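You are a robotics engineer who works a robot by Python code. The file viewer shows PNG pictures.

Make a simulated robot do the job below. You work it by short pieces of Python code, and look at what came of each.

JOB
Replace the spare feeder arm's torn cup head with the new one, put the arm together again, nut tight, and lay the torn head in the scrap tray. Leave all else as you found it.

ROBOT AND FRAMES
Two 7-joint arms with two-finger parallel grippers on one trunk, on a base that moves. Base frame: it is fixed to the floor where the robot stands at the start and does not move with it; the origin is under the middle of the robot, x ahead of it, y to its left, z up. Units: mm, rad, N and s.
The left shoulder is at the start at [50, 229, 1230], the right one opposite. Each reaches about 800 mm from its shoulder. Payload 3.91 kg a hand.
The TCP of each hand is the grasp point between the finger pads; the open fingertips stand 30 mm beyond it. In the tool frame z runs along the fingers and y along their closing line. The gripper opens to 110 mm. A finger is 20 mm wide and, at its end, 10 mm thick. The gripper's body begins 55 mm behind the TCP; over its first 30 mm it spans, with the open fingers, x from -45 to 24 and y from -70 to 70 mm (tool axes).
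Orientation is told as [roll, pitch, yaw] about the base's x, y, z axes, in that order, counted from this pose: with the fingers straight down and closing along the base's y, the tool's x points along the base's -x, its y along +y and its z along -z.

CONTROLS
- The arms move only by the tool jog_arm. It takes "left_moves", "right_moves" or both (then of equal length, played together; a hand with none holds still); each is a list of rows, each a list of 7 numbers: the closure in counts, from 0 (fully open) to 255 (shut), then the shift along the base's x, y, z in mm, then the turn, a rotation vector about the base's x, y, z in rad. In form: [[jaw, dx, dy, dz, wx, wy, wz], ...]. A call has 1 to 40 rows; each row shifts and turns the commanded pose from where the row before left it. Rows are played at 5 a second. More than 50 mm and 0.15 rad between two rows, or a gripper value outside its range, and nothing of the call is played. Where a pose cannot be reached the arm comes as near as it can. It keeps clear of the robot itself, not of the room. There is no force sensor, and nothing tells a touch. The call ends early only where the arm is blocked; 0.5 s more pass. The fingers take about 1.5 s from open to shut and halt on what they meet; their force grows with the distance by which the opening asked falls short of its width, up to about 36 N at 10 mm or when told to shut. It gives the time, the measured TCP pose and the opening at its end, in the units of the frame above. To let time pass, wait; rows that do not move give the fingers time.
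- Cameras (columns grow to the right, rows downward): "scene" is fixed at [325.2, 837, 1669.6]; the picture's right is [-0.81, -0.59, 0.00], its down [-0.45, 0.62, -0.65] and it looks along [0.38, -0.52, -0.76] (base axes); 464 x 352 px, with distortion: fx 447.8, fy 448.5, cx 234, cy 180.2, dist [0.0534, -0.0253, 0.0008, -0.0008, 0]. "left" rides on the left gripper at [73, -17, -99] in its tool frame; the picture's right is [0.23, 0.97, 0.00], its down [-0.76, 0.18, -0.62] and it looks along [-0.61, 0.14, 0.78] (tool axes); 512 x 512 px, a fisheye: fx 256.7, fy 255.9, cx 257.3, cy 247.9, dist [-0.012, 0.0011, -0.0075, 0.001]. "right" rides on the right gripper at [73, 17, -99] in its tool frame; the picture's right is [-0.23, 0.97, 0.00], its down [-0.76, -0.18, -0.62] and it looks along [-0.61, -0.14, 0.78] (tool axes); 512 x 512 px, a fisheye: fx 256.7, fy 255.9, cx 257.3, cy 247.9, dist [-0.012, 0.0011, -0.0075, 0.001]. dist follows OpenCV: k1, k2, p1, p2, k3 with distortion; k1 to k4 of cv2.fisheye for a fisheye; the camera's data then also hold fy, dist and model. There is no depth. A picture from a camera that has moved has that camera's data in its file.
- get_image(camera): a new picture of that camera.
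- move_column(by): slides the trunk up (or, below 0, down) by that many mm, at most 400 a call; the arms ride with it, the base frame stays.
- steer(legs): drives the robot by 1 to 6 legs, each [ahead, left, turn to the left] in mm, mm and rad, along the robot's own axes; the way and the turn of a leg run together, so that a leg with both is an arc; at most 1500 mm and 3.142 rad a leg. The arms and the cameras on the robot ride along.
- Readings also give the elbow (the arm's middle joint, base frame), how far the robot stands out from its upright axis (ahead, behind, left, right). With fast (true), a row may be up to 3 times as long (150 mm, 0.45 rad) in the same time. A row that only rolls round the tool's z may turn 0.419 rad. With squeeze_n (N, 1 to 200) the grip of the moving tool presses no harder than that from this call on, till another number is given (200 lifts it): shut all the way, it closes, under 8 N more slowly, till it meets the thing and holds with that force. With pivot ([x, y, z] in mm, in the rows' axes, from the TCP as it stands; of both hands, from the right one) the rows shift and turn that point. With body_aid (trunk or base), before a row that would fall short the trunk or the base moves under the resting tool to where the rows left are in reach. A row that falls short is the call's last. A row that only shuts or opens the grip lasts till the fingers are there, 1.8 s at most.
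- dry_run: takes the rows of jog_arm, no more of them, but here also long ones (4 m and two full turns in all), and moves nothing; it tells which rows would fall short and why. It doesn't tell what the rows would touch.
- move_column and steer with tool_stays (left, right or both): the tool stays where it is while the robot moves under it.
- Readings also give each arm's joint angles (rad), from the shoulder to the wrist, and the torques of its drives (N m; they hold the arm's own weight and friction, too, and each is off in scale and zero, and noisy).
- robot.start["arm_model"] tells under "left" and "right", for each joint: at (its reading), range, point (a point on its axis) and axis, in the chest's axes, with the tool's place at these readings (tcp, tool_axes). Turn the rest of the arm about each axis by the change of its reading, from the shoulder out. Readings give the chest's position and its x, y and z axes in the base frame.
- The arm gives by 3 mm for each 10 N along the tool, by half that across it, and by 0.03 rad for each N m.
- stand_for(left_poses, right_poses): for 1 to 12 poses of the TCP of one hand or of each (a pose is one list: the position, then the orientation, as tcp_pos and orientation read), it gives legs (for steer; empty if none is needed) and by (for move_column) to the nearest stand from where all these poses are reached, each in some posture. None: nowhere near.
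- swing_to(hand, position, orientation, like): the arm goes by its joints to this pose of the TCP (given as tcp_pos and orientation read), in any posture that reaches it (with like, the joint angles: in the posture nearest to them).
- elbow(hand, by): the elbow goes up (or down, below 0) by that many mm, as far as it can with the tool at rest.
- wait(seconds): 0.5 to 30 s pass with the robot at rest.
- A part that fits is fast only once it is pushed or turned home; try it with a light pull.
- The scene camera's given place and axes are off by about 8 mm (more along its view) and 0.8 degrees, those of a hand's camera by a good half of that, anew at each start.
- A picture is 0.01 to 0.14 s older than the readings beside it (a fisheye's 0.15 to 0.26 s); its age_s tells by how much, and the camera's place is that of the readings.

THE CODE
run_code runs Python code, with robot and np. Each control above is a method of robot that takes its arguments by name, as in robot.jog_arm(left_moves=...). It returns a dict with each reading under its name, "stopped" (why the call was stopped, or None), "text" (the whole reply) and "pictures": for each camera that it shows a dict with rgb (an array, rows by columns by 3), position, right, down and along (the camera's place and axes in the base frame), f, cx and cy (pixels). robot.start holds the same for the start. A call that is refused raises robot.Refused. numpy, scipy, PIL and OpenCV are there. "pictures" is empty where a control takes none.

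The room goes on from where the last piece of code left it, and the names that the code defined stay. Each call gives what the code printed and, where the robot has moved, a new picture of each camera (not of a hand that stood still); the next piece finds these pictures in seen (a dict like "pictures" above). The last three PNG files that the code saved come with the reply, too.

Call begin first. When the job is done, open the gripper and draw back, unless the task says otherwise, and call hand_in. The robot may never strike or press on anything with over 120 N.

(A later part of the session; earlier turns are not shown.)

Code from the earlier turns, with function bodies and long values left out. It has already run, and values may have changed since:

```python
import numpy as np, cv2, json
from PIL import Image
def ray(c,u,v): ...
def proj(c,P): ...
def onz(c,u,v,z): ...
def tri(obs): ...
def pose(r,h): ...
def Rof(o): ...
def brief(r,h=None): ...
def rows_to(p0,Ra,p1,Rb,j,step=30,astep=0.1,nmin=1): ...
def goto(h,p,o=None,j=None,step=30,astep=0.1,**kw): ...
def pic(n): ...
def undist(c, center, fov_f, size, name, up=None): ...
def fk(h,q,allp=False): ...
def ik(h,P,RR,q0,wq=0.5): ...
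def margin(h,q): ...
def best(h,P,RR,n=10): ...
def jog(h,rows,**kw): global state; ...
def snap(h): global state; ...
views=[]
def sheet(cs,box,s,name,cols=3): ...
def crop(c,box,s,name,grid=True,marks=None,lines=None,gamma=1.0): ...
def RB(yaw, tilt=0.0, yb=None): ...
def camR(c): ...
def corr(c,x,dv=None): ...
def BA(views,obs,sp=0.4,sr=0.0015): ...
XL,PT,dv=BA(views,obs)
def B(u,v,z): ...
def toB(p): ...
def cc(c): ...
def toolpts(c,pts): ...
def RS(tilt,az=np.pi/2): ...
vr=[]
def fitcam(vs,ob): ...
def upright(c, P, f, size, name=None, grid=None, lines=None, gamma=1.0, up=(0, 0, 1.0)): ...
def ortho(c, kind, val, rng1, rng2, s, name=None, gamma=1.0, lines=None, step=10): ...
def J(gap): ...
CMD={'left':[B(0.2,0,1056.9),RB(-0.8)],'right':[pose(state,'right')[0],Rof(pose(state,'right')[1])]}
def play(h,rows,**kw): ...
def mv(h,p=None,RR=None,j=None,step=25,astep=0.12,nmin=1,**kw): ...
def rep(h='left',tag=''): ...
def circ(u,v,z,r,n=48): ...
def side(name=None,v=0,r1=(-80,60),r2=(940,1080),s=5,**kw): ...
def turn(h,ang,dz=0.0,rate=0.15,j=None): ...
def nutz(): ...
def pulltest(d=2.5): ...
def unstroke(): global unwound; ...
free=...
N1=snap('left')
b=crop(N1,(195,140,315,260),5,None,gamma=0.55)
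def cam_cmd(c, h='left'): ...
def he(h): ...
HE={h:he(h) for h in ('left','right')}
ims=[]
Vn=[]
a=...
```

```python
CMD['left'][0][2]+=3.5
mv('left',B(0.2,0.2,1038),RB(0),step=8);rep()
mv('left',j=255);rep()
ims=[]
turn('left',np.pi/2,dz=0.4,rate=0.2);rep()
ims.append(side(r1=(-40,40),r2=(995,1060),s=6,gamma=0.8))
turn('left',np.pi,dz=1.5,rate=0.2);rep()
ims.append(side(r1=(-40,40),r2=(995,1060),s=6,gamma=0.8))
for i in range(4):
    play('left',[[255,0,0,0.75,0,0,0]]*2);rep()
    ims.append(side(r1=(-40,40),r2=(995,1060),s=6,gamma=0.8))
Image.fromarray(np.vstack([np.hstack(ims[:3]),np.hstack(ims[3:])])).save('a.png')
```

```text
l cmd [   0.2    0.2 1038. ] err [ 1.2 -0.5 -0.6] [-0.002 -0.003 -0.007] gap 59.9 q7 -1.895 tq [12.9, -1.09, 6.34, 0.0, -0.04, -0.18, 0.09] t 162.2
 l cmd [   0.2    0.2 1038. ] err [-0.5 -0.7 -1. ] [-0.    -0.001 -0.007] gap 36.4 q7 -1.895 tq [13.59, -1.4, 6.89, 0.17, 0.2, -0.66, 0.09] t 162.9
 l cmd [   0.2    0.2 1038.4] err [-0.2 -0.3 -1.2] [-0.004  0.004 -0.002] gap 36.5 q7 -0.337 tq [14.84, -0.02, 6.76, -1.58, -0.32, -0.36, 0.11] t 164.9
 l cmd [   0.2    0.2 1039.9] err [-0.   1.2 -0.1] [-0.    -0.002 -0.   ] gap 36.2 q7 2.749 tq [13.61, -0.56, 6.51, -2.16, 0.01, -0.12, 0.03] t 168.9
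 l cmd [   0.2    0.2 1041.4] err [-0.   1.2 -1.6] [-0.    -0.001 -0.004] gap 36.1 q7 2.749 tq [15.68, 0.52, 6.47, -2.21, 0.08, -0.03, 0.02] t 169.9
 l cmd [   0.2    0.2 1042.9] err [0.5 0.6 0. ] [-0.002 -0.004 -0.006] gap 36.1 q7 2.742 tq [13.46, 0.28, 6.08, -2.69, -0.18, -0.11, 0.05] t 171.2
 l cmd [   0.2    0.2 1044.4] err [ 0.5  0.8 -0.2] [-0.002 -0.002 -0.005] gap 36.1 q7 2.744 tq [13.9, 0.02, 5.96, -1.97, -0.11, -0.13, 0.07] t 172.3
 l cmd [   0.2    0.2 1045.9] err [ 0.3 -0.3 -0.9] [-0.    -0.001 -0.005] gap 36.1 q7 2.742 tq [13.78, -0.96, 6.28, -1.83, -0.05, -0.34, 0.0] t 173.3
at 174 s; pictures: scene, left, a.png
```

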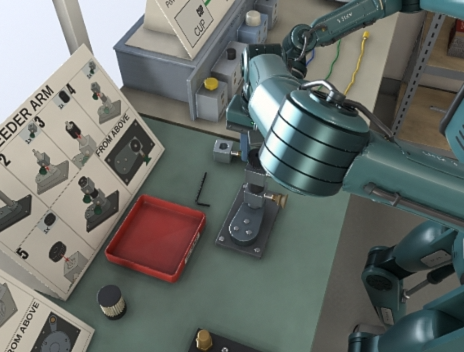

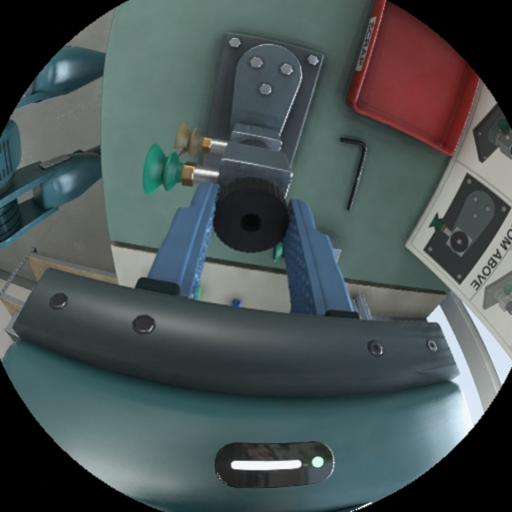

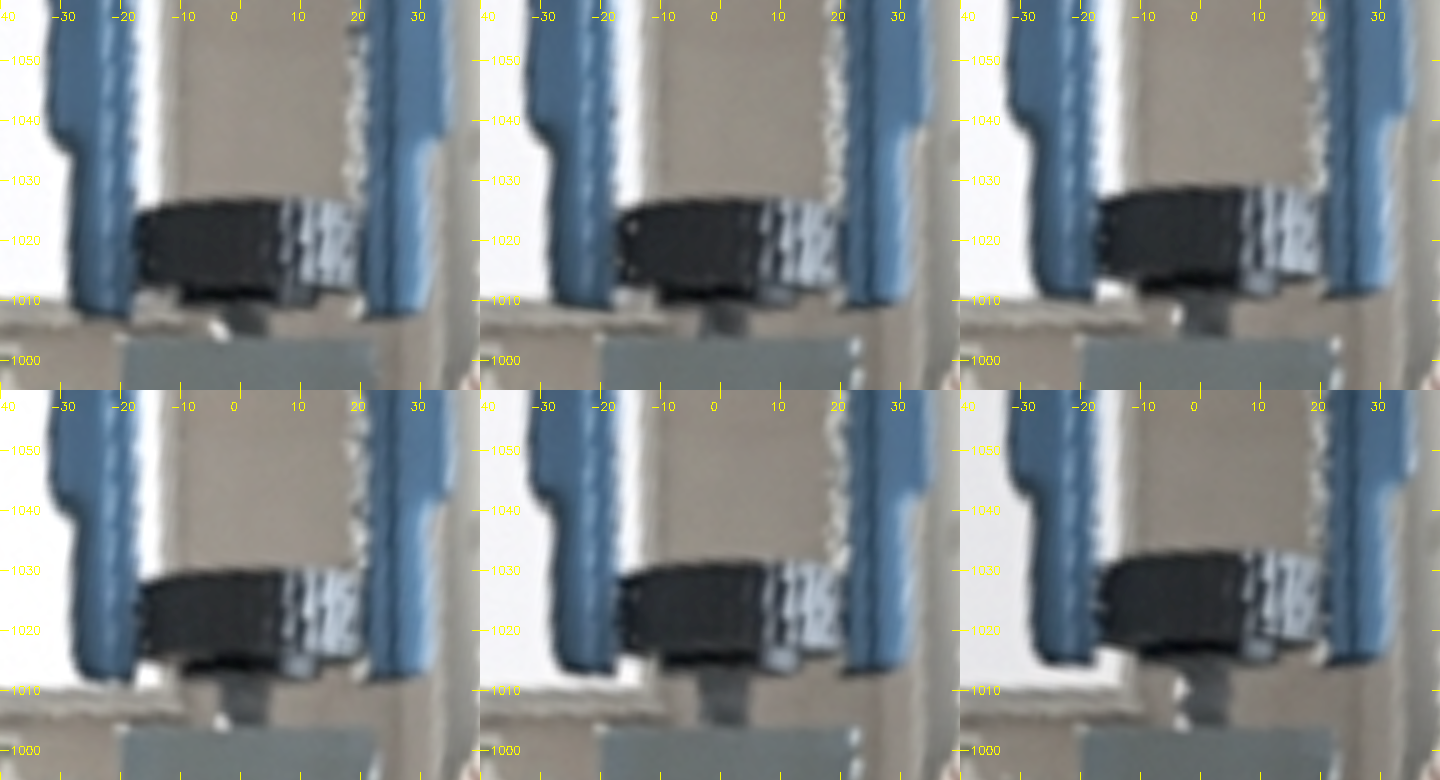

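```python
ims=[]
for d in (1.5,1.5,2,3,3,4):
    play('left',[[255,0,0,d/2,0,0,0]]*2);rep()
    ims.append(side(r1=(-40,40),r2=(995,1060),s=6,gamma=0.8))
Image.fromarray(np.vstack([np.hstack(ims[:3]),np.hstack(ims[3:])])).save('a.png')
N2=snap('left');crop(N2,(195,140,315,260),5,'b.png',gamma=0.55);
```

```text
l cmd [   0.2    0.2 1047.4] err [-0.6  0.3 -0.1] [-0.002 -0.002 -0.005] gap 36.1 q7 2.742 tq [14.08, -0.02, 6.31, -1.87, -0.08, -0.37, 0.09] t 174.3
 l cmd [   0.2    0.2 1048.9] err [ 0.8 -0.3  1. ] [-0.003 -0.005 -0.003] gap 36.1 q7 2.742 tq [13.54, -0.07, 6.34, -1.97, 0.06, -0.07, 0.02] t 175.4
 l cmd [   0.2    0.2 1050.9] err [ 0.5 -0.2 -0.5] [-0.003 -0.003 -0.003] gap 36.1 q7 2.74 tq [13.67, -0.34, 6.16, -2.28, 0.05, -0.04, 0.04] t 176.7
 l cmd [   0.2    0.2 1053.9] err [ 0.5 -1.1  0.5] [-0.003 -0.003 -0.003] gap 36.1 q7 2.737 tq [13.72, 0.2, 5.87, -2.21, 0.11, -0.09, 0.05] t 178.0
 l cmd [   0.2    0.2 1056.9] err [-0.7 -0.6  0.2] [-0.003 -0.003 -0.003] gap 36.1 q7 2.738 tq [13.83, 0.53, 6.0, -1.8, 0.09, -0.08, 0.09] t 179.1
 l cmd [   0.2    0.2 1060.9] err [-1.3 -1.4 -0.2] [-0.003 -0.003 -0.003] gap 36.1 q7 2.737 tq [13.77, 0.32, 5.88, -2.23, 0.14, -0.08, 0.02] t 180.2
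at 181 s; pictures: scene, left, a.png, b.png
```

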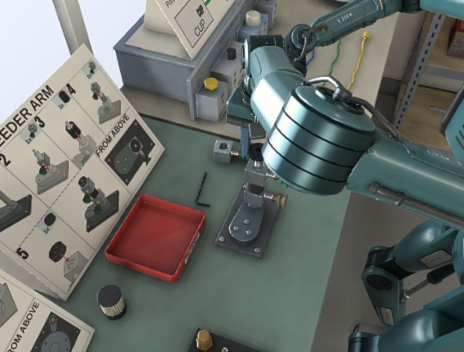

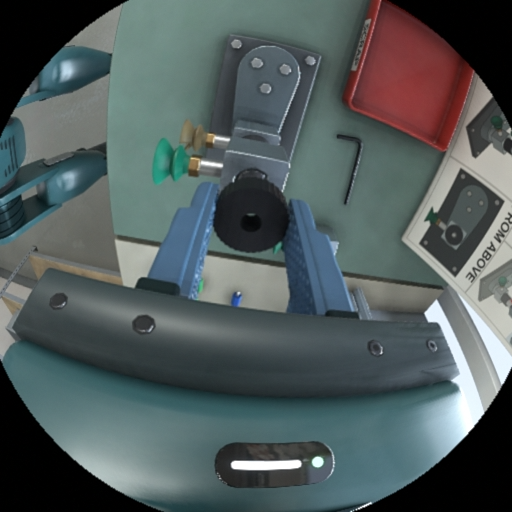

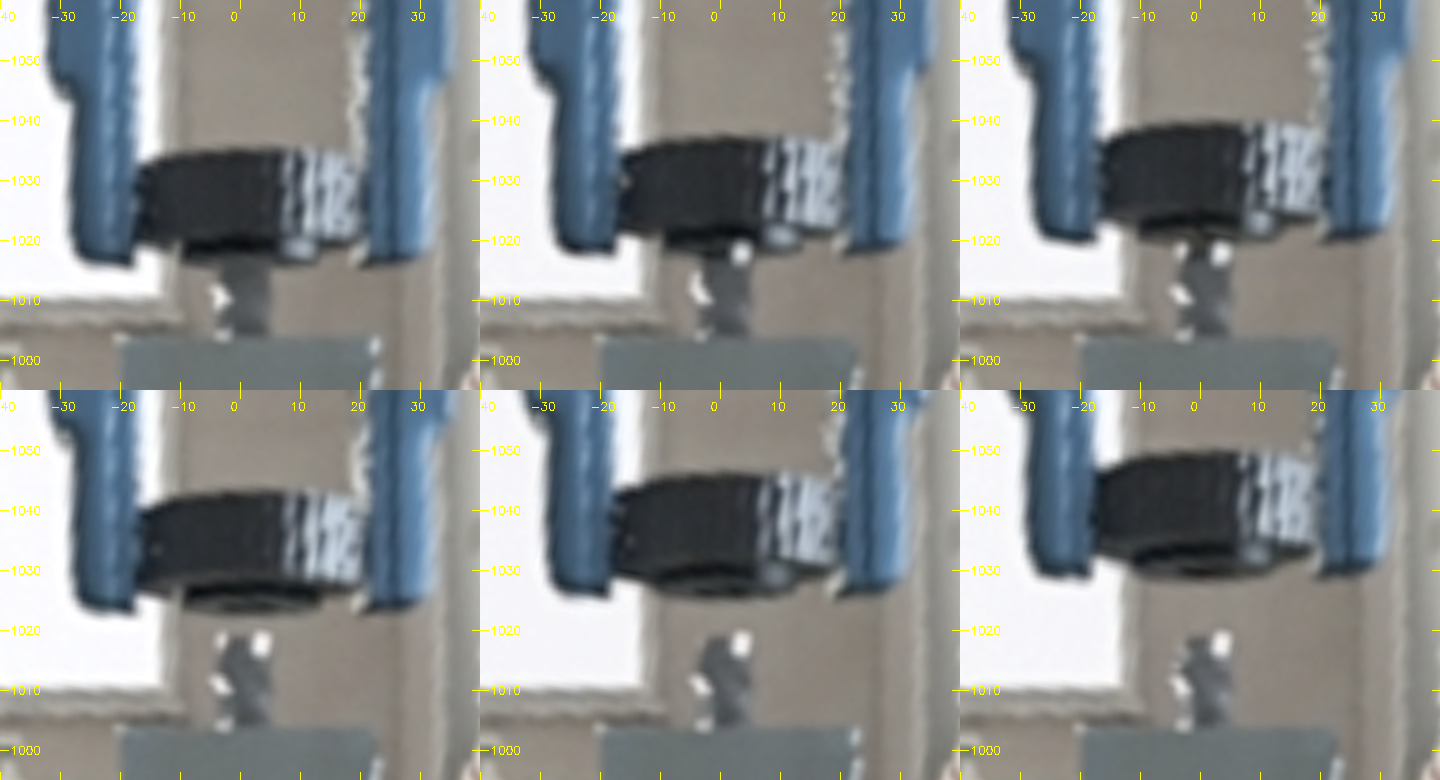

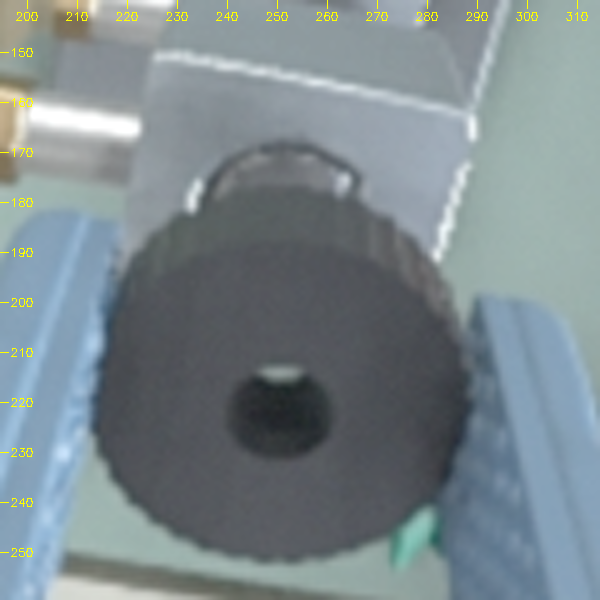

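```python
mv('left',B(0.2,0.2,1080));turn('left',-np.pi/2,rate=0.25);mv('left',B(-90,100,1080),RB(np.pi));rep()
N3=snap('left')
ortho(cc(N3),'z',856,(-330,220),(-200,280),2,'b.png',step=20);
ims=[ortho(cc(views[i]),'z',892,(95,185),(50,170),4,step=10) for i in (3,4,6,7,8,10)]
Image.fromarray(np.vstack([np.hstack(ims[:3]),np.hstack(ims[3:])])).save('a.png')
```

```text
l cmd [ -90.  100. 1080.] err [-0.3 -0.1  0.7] [-0.001  0.002 -0.002] gap 36.1 q7 1.281 tq [9.76, -3.05, 5.81, -1.16, 0.09, -0.02, 0.01] t 185.4
at 186 s; pictures: scene, left, b.png, a.png
```

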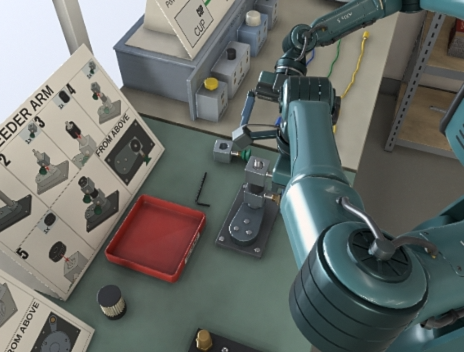

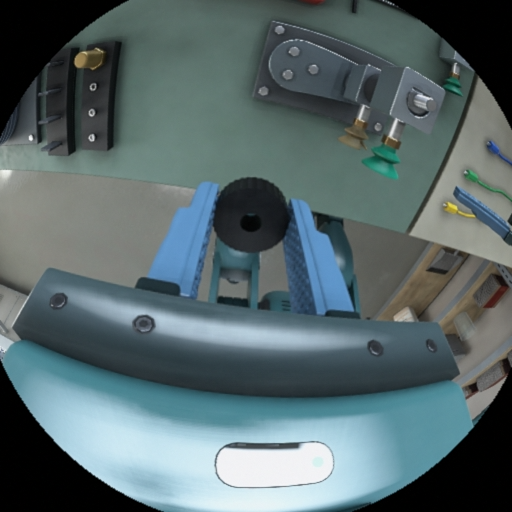

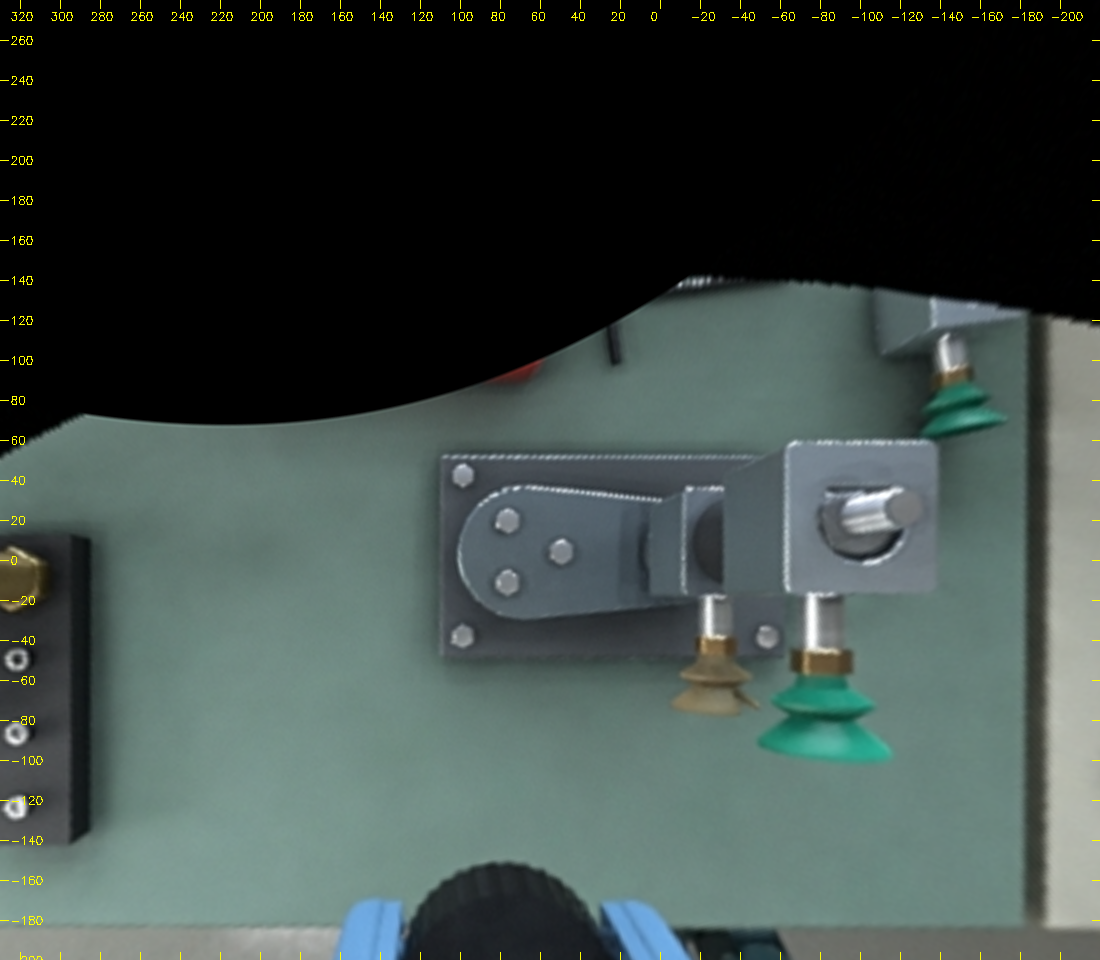

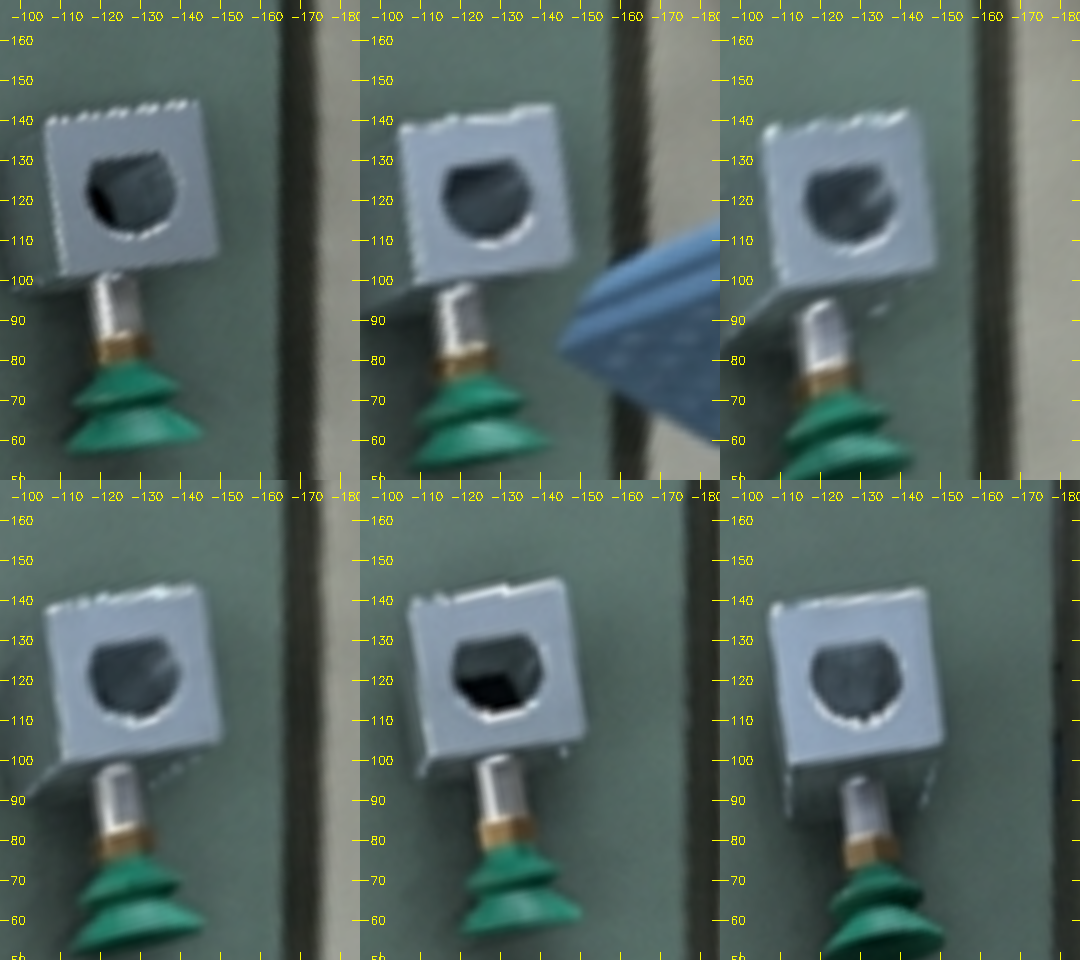

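```python
for n in 'A','D','Bs','C': print(n,toB(PT[n]).round(1))
ims=[ortho(cc(vr[i]),'v',-59,(-70,70),(840,880),8,gamma=0.7,step=5) for i in (1,2,3)]
Image.fromarray(np.vstack(ims)).save('a.png')
ortho(cc(views[7]),'z',863,(-120,70),(-60,60),6,'b.png');
```

```text
A [-38.9 -48.8 866.5]
D [ 39.1 -48.9 866.6]
Bs [-38.9  98.6 866.1]
C [ 39.2  98.5 866.8]
at 186 s; pictures: a.png, b.png
```

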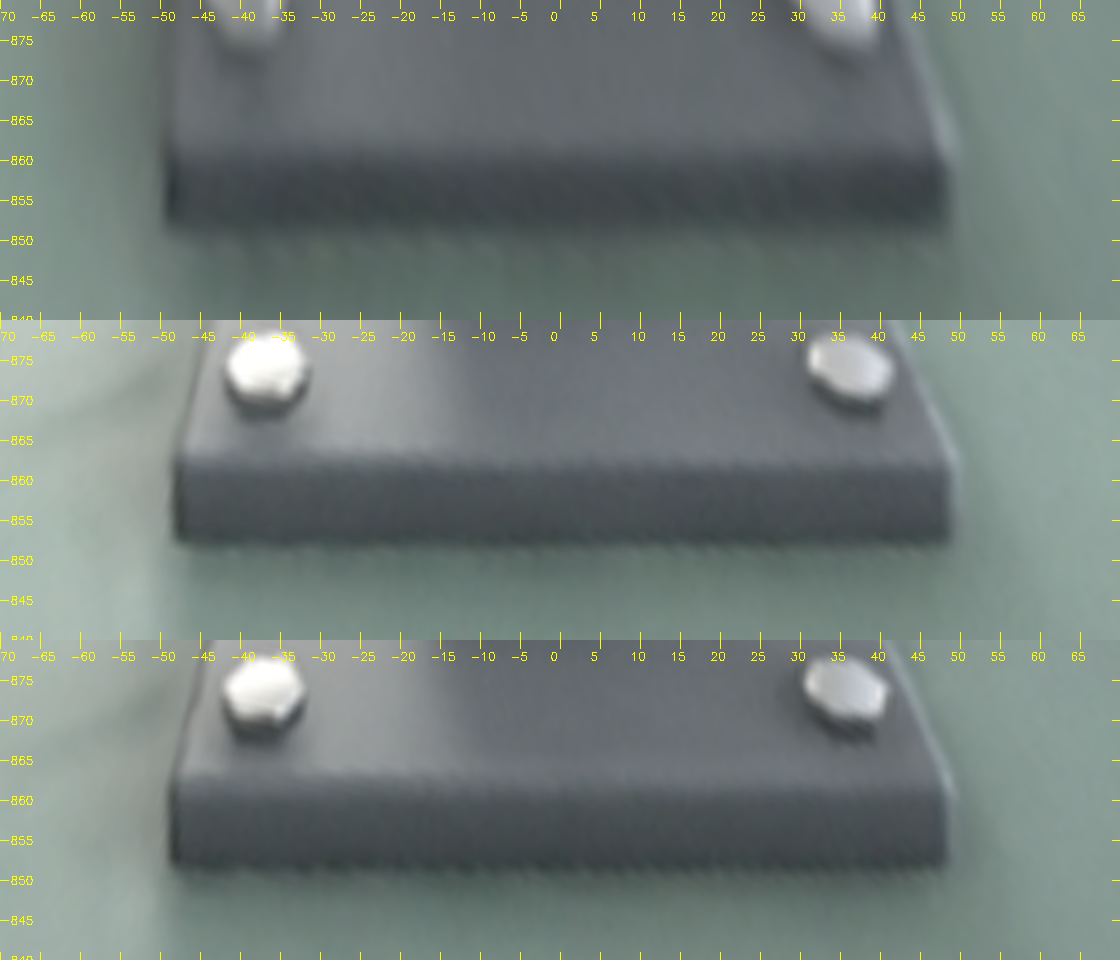

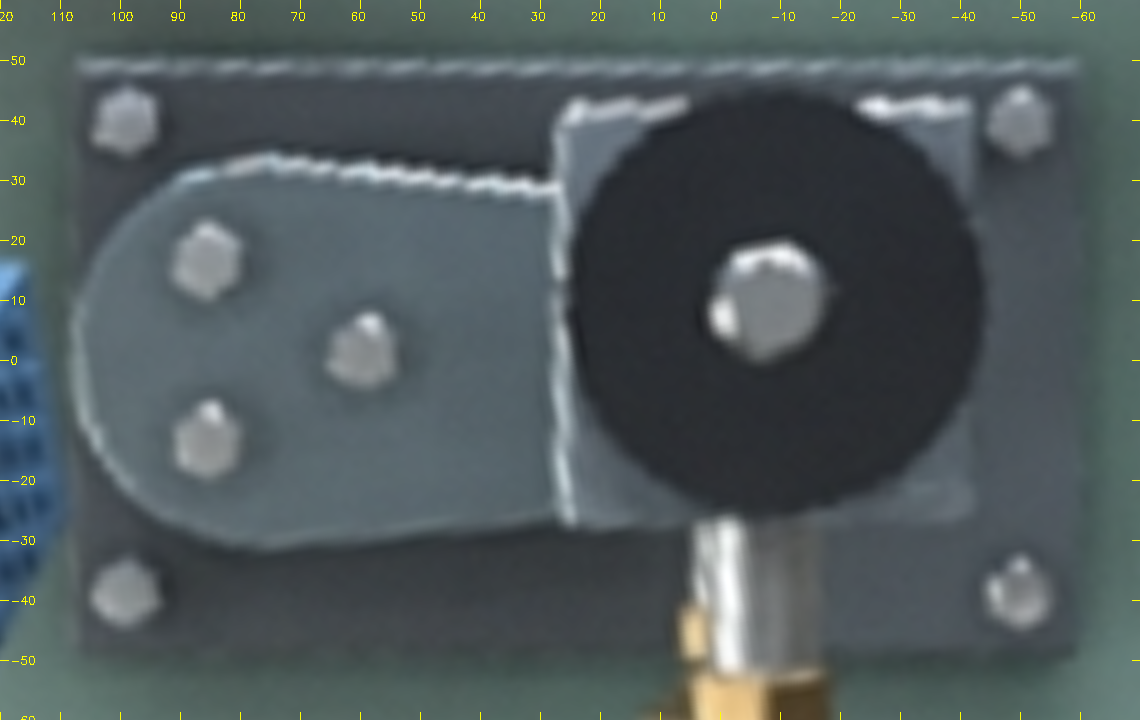

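```python
mv('left',B(-110,110,1080));mv('left',B(-110,110,900),step=20);rep()
for z in (888,885,883,882,881):
    mv('left',B(-110,110,z),step=3);rep()
N4=snap('left');crop(N4,(195,140,315,260),5,'b.png',gamma=0.55);
```

```text
l cmd [-110.  110.  900.] err [ 0.3  0.8 -0.7] [-0.001  0.002 -0.002] gap 36.1 q7 1.445 tq [9.99, -2.04, 5.43, 1.65, 0.1, -0.16, 0.03] t 188.7
 l cmd [-110.  110.  888.] err [ 0.2 -1.4  0.5] [-0.001  0.002 -0.002] gap 36.1 q7 1.438 tq [11.0, -0.87, 5.28, 1.53, 0.08, -0.04, 0.12] t 190.0
 l cmd [-110.  110.  885.] err [-0.5 -0.2  2.4] [-0.001  0.002 -0.002] gap 36.1 q7 1.436 tq [10.33, -0.82, 5.27, 1.9, -0.04, -0.22, -0.04] t 190.4
 l cmd [-110.  110.  883.] err [-0.1 -0.4  0.9] [-0.001  0.004 -0.002] gap 36.1 q7 1.44 tq [10.43, -1.67, 5.5, 1.87, -0.03, -0.17, 0.08] t 190.9
 l cmd [-110.  110.  882.] err [0.4 1.  0.7] [-0.001  0.002 -0.002] gap 36.1 q7 1.438 tq [10.69, -1.73, 5.3, 1.41, -0.06, -0.22, 0.05] t 191.4
 l cmd [-110.  110.  881.] err [0.3 0.9 1.5] [-0.001  0.002 -0.002] gap 36.1 q7 1.438 tq [10.54, -1.84, 5.13, 1.09, -0.1, -0.25, 0.06] t 191.8
at 192 s; pictures: scene, left, b.png
```

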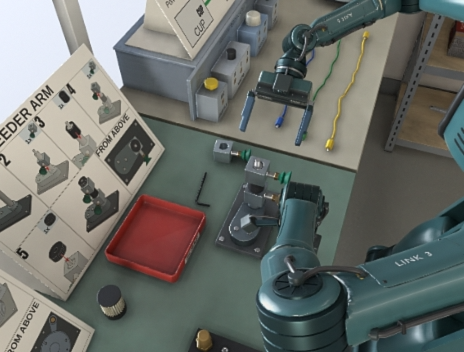

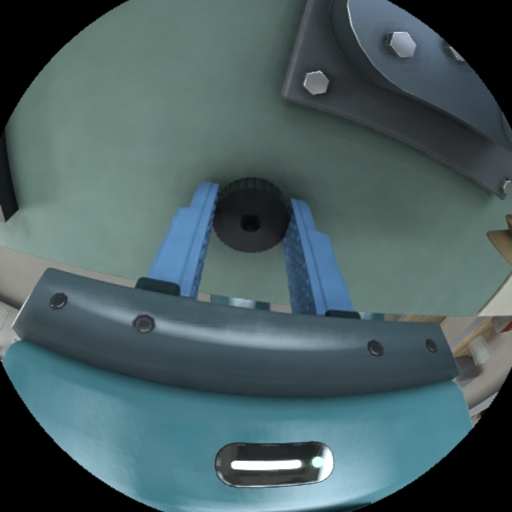

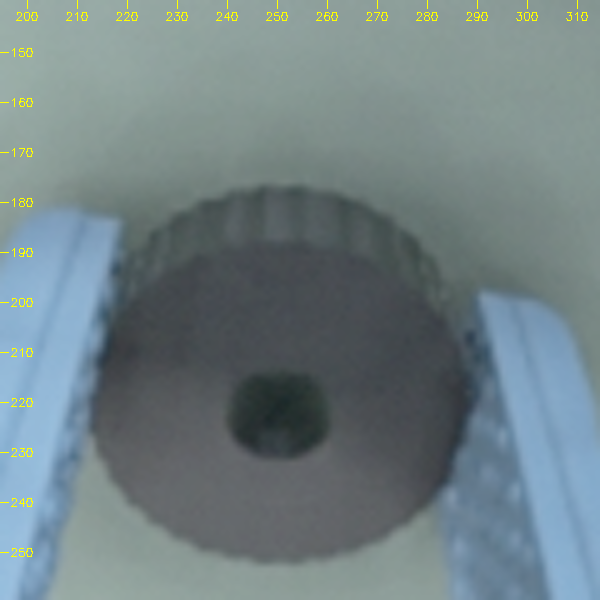

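```python
NUT_AT=B(-110,110,882)
mv('left',B(-110,110,881.5),j=J(56),nmin=4);rep()
N5=snap('left')
mv('left',B(-110,110,905),step=8);mv('left',B(-110,110,1075),step=35)
TILT=0.52
RT=RB(np.pi,TILT)
def G(u,v,z,RR=None,depth=15.):
    # TCP for a grip point `depth` beyond the TCP
    RR=RT if RR is None else RR
    return B(u,v,z)-RR[:,2]*depth
mv('left',G(0,0,1055),RT,j=J(58));rep()
H0=snap('left');k=cam_cmd(H0)
def sq(u,v,hw=19.,ang=0.):
    return [(v+hw*(a*np.sin(ang)+b*np.cos(ang)),u+hw*(a*np.cos(ang)-b*np.sin(ang))) for a,b in ((1,1),(1,-1),(-1,-1),(-1,1),(1,1))]
def ci(u,v,r): return [(v+r*np.cos(t),u+r*np.sin(t)) for t in np.linspace(0,2*np.pi,60)]
a=ortho(k,'z',1003,(-35,35),(-35,35),10,lines=[sq(0,0),ci(0,0,11)],step=5)
b=crop(N5,(180,140,320,280),5,None,gamma=0.6)
Image.fromarray(np.hstack([a,b])).save('a.png')
```

```text
l cmd [-110.   110.   881.5] err [0.2 0.9 0.7] [-0.001  0.004 -0.002] gap 56.2 q7 1.438 tq [10.8, -0.7, 5.16, 1.51, 0.07, -0.19, 0.05] t 193.6
 l cmd [  -7.5   -0.  1068. ] err [-0.5 -1.5  0.3] [ 0.001 -0.002 -0.007] gap 58.2 q7 1.721 tq [12.05, -0.31, 5.98, -0.43, -0.39, -0.09, 0.01] t 198.6
at 199 s; pictures: scene, left, a.png
```

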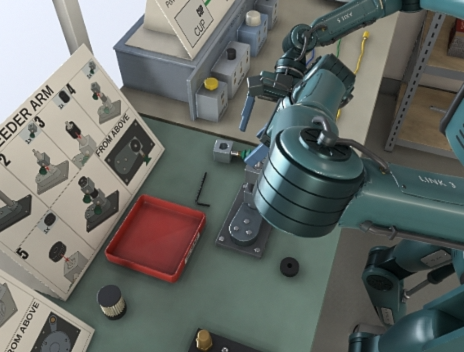

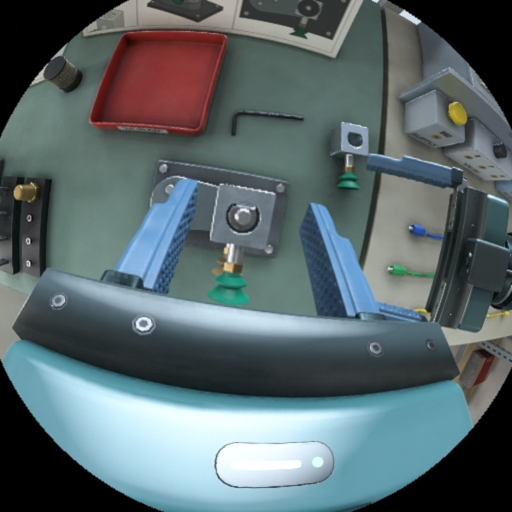

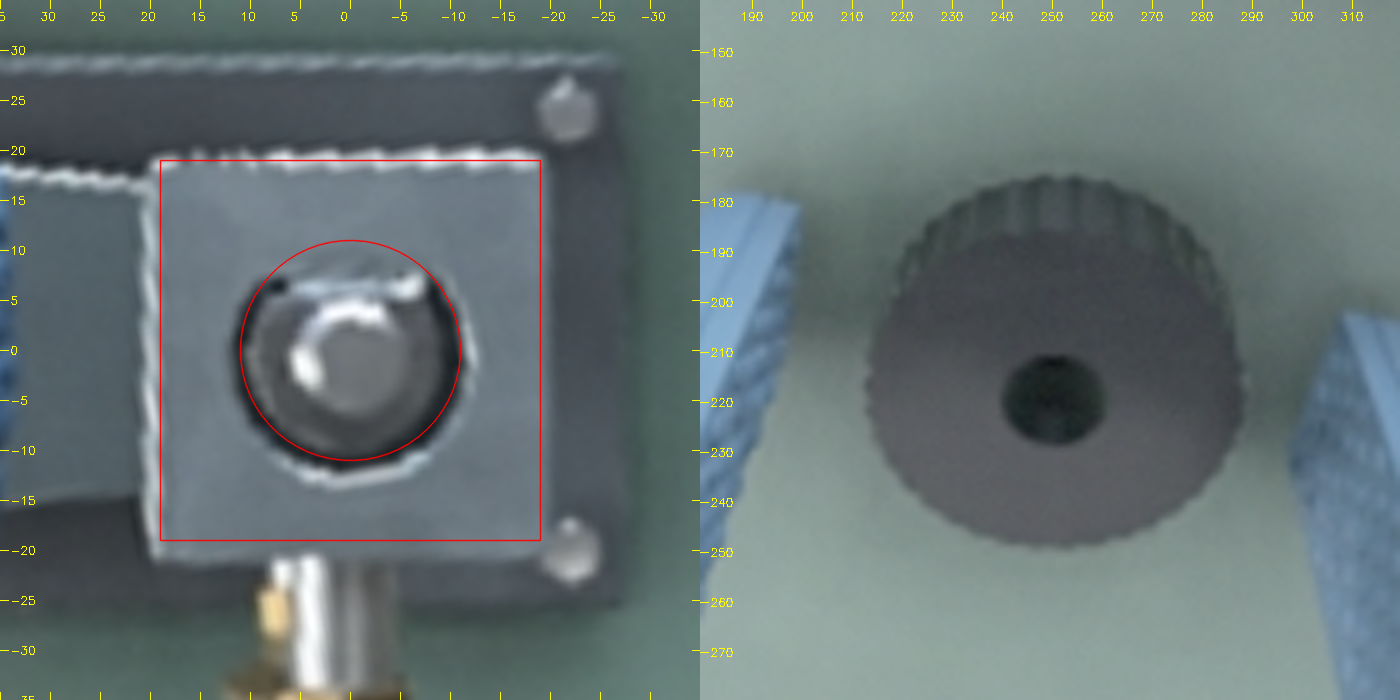

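```python
mv('left',G(-0.7,0.2,990),step=12);rep()
H1=snap('left');k1=cam_cmd(H1)
a=side(r1=(-90,50),r2=(950,1070),s=5,gamma=0.8)
mv('left',j=255);rep()
H2=snap('left');k2=cam_cmd(H2)
b=side(r1=(-90,50),r2=(950,1070),s=5,gamma=0.8)
c1=ortho(k1,'z',1003,(-35,35),(-30,30),10,lines=[sq(0,0,20),ci(0,0,11.5)],step=5)
c2=ortho(k2,'z',1003,(-35,35),(-30,30),10,lines=[sq(0,0,20),ci(0,0,11.5)],step=5)
Image.fromarray(np.vstack([np.hstack([a,b]),np.hstack([c1,c2])])).save('a.png')
```

```text
l cmd [  -8.2    0.2 1003. ] err [1.8 0.  1.3] [-0.    -0.002 -0.007] gap 58.2 q7 1.812 tq [11.37, -1.21, 5.56, -0.14, -0.5, 0.01, 0.08] t 200.7
 l cmd [  -8.2    0.2 1003. ] err [1.5 0.1 1.6] [-0.    -0.002 -0.007] gap 40.0 q7 1.812 tq [11.06, -1.27, 5.4, 0.15, -0.23, -0.11, 0.08] t 202.5
at 204 s; pictures: scene, left, a.png
```

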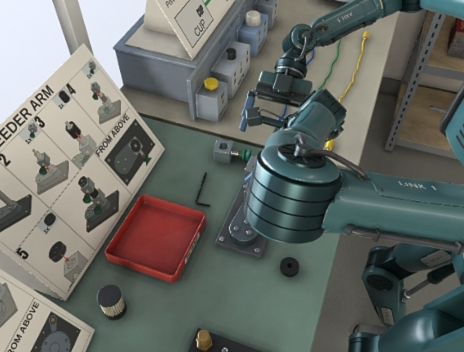

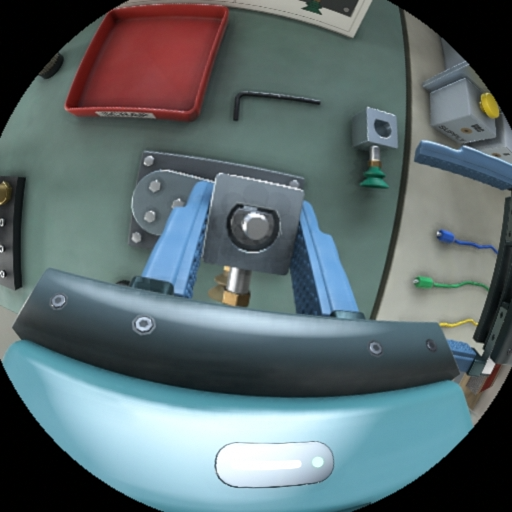

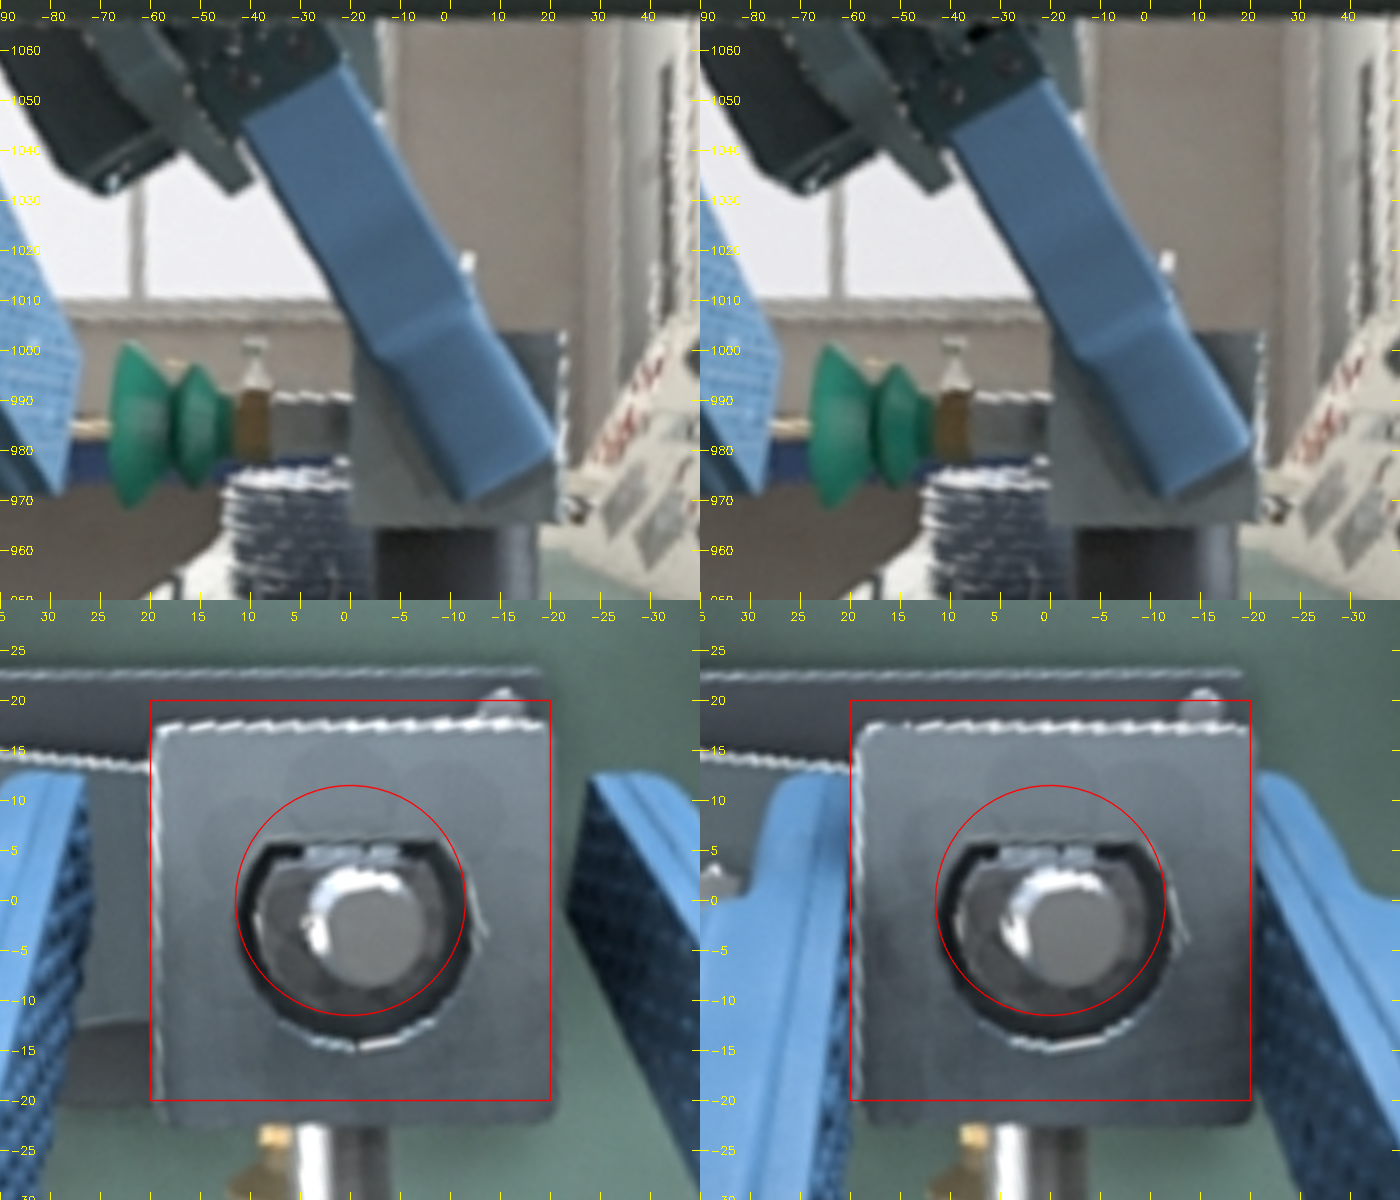

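```python
def lift(steps,name='a.png',r2=(950,1070),zrel=None,step=3):
    top=[];sd=[]
    for d in steps:
        mv('left',CMD['left'][0]+[0,0,d],step=step);rep()
        c=snap('left');top.append(crop(c,(195,160,315,290),3,None,gamma=0.8))
        sd.append(side(r1=(-80,40),r2=r2,s=3,gamma=0.8))
    Image.fromarray(np.vstack([np.hstack(sd),np.hstack(top)])).save(name)
    return c
HU_GRIP=CMD['left'][0].copy()
c=lift([4,8,10,10])
```

```text
l cmd [  -8.2    0.2 1007. ] err [ 0.2 -0.2 -0.8] [-0.    -0.002 -0.005] gap 40.0 q7 1.81 tq [12.34, -1.17, 5.97, 0.89, -0.17, 0.18, 0.12] t 204.2
 l cmd [  -8.2    0.2 1015. ] err [ 1.2  0.3 -0.1] [-0.    -0.002 -0.007] gap 40.0 q7 1.796 tq [12.77, -1.19, 6.28, 0.2, -0.5, 0.12, 0.12] t 206.0
 l cmd [  -8.2    0.2 1025. ] err [ 0.8 -0.8  0.1] [-0.    -0.002 -0.007] gap 40.0 q7 1.787 tq [12.09, -0.99, 6.01, -0.71, -0.49, -0.1, 0.08] t 208.2
 l cmd [  -8.2    0.2 1035. ] err [1.4 1.2 1.9] [-0.002 -0.004 -0.006] gap 40.0 q7 1.775 tq [12.38, -2.08, 6.6, -0.04, -0.39, -0.19, 0.1] t 210.3
at 211 s; pictures: scene, left, a.png
```

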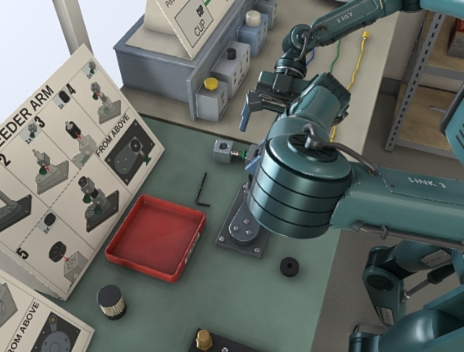

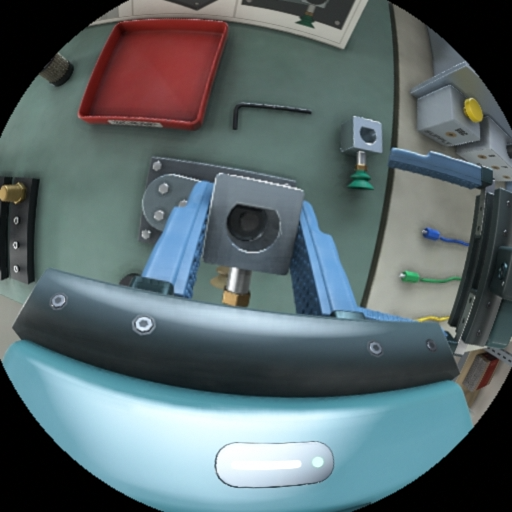

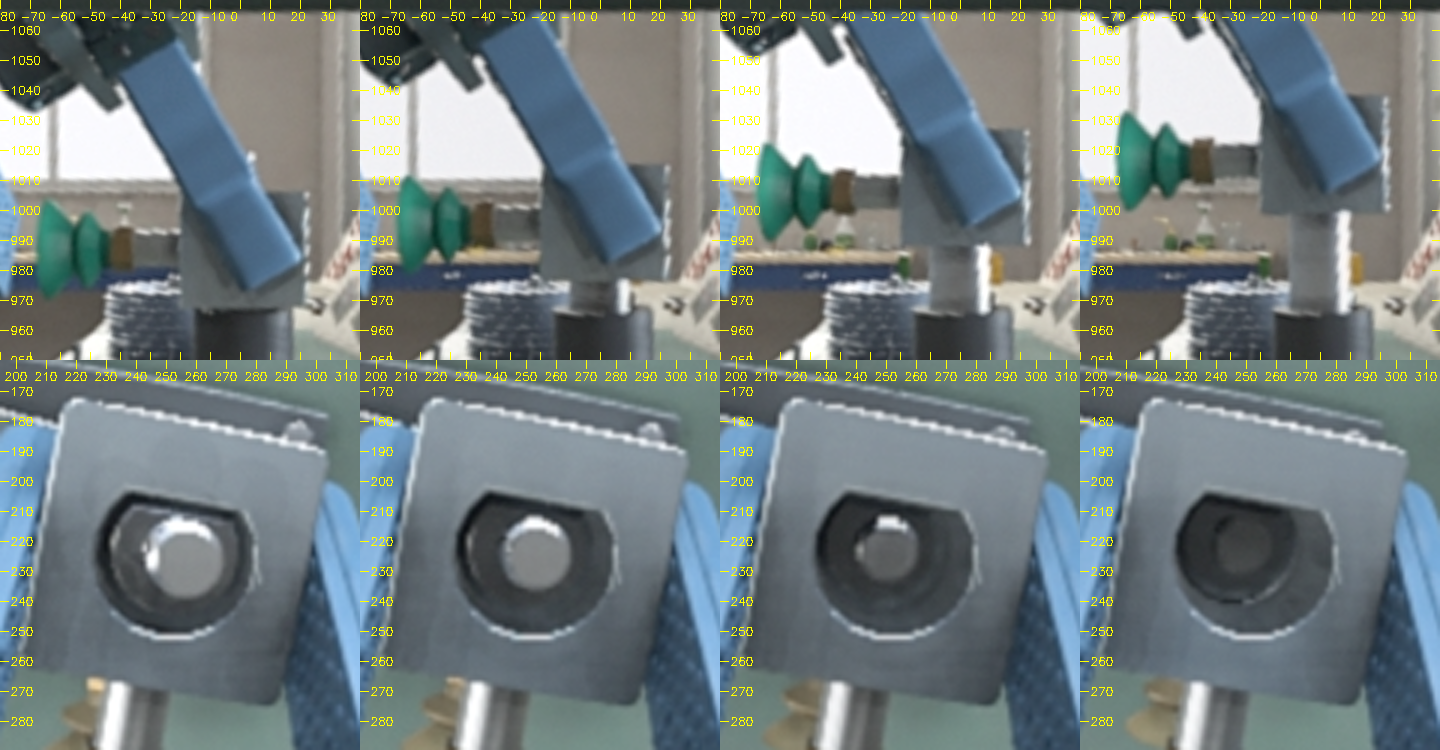

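```python
REF=[]
def lift(steps,name='a.png',r2=(950,1070),step=3,r1=(-80,40)):
    top=[];sd=[]
    for d in steps:
        if d: mv('left',CMD['left'][0]+[0,0,d],step=step)
        rep()
        c=snap('left');top.append(crop(c,(195,160,315,290),3,None,gamma=0.6))
        cr=snap('right');sd.append(ortho(cc(cr),'v',0,r1,r2,3,gamma=0.8))
        REF.append((toB(CMD['left'][0]),c,cam_cmd(c),cr))
    Image.fromarray(np.vstack([np.hstack(sd),np.hstack(top)])).save(name)
    return c
c=lift([4,4,8,10])
```

```text
l cmd [  -8.2    0.2 1039. ] err [ 0.4 -0.8  1.1] [ 0.    -0.    -0.006] gap 40.0 q7 1.768 tq [12.4, -0.24, 6.48, -1.0, -0.47, 0.04, -0.01] t 212.0
 l cmd [  -8.2    0.2 1043. ] err [ 0.6 -0.1 -0.1] [ 0.    -0.    -0.006] gap 40.0 q7 1.759 tq [12.14, -1.28, 6.34, -0.82, -0.45, 0.05, 0.04] t 213.7
 l cmd [  -8.2    0.2 1051. ] err [0.9 1.5 1.7] [ 0.    -0.    -0.006] gap 40.0 q7 1.745 tq [12.52, -0.36, 6.47, -0.59, -0.5, 0.01, 0.02] t 215.6
 l cmd [  -8.2    0.2 1061. ] err [2.  0.7 0.9] [ 0.    -0.    -0.006] gap 40.0 q7 1.726 tq [12.49, -0.56, 6.1, -0.9, -0.46, 0.01, 0.03] t 217.8
at 219 s; pictures: scene, left, a.png
```

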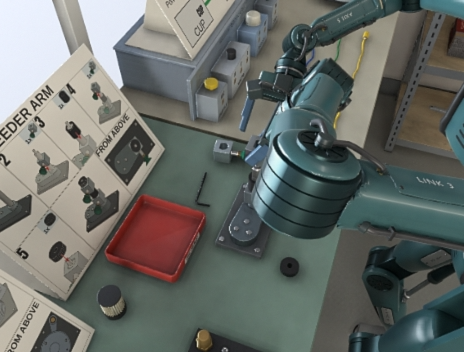

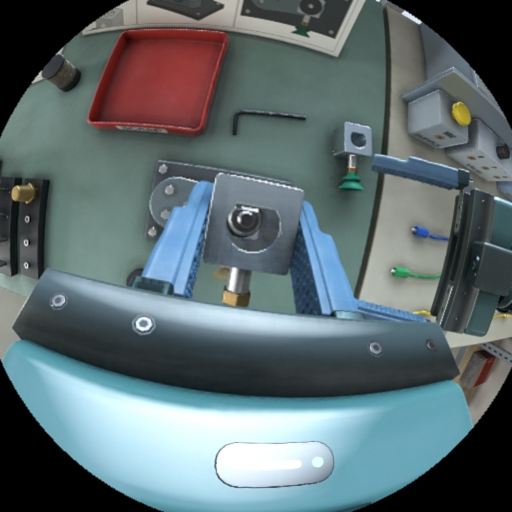

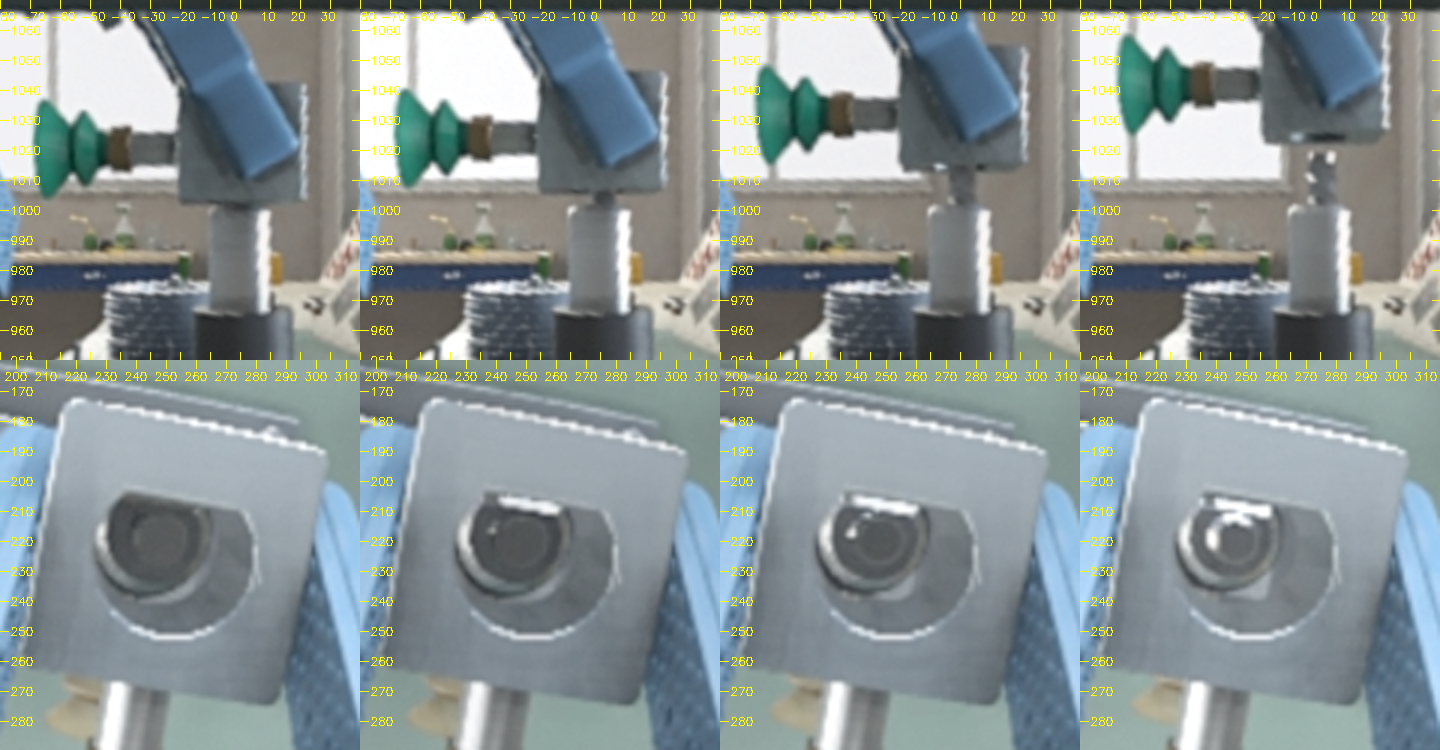

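```python
mv('left',G(0,0,1065),step=10);mv('left',G(-10,170,1065));mv('left',G(-10,170,890),step=20);rep()
for z in (880,877,875.5,874,873):
    mv('left',G(-10,170,z),step=3);rep()
c=snap('left');crop(c,(175,150,335,310),4,'a.png',gamma=0.7);
```

```text
l cmd [-17.5 170.  903. ] err [-0.4  1.9  0.8] [ 0.    -0.    -0.006] gap 40.0 q7 1.58 tq [10.73, -0.96, 5.85, 1.73, -0.42, -0.21, -0.01] t 223.6
 l cmd [-17.5 170.  893. ] err [-0.5  0.2  1.2] [ 0.    -0.    -0.006] gap 40.0 q7 1.593 tq [10.08, -1.54, 5.76, 1.46, -0.51, -0.19, 0.05] t 224.7
 l cmd [-17.5 170.  890. ] err [-0.5 -0.5  1.2] [ 0.    -0.    -0.006] gap 40.0 q7 1.6 tq [10.51, -1.19, 6.04, 1.61, -0.51, -0.14, 0.13] t 225.2
 l cmd [-17.5 170.  888.5] err [-0.3  0.   0.8] [ 0.    -0.    -0.006] gap 40.0 q7 1.602 tq [9.91, -1.52, 6.02, 1.6, -0.56, -0.15, 0.09] t 225.7
 l cmd [-17.5 170.  887. ] err [-0.2  0.5  1.4] [ 0.    -0.    -0.006] gap 40.0 q7 1.604 tq [10.04, -1.43, 5.84, 1.53, -0.49, -0.18, 0.1] t 226.2
 l cmd [-17.5 170.  886. ] err [ 0.6 -0.2  0.8] [ 0.    -0.    -0.006] gap 40.0 q7 1.606 tq [10.31, -1.31, 5.58, 1.53, -0.49, -0.12, 0.09] t 226.8
at 227 s; pictures: scene, left, a.png
```

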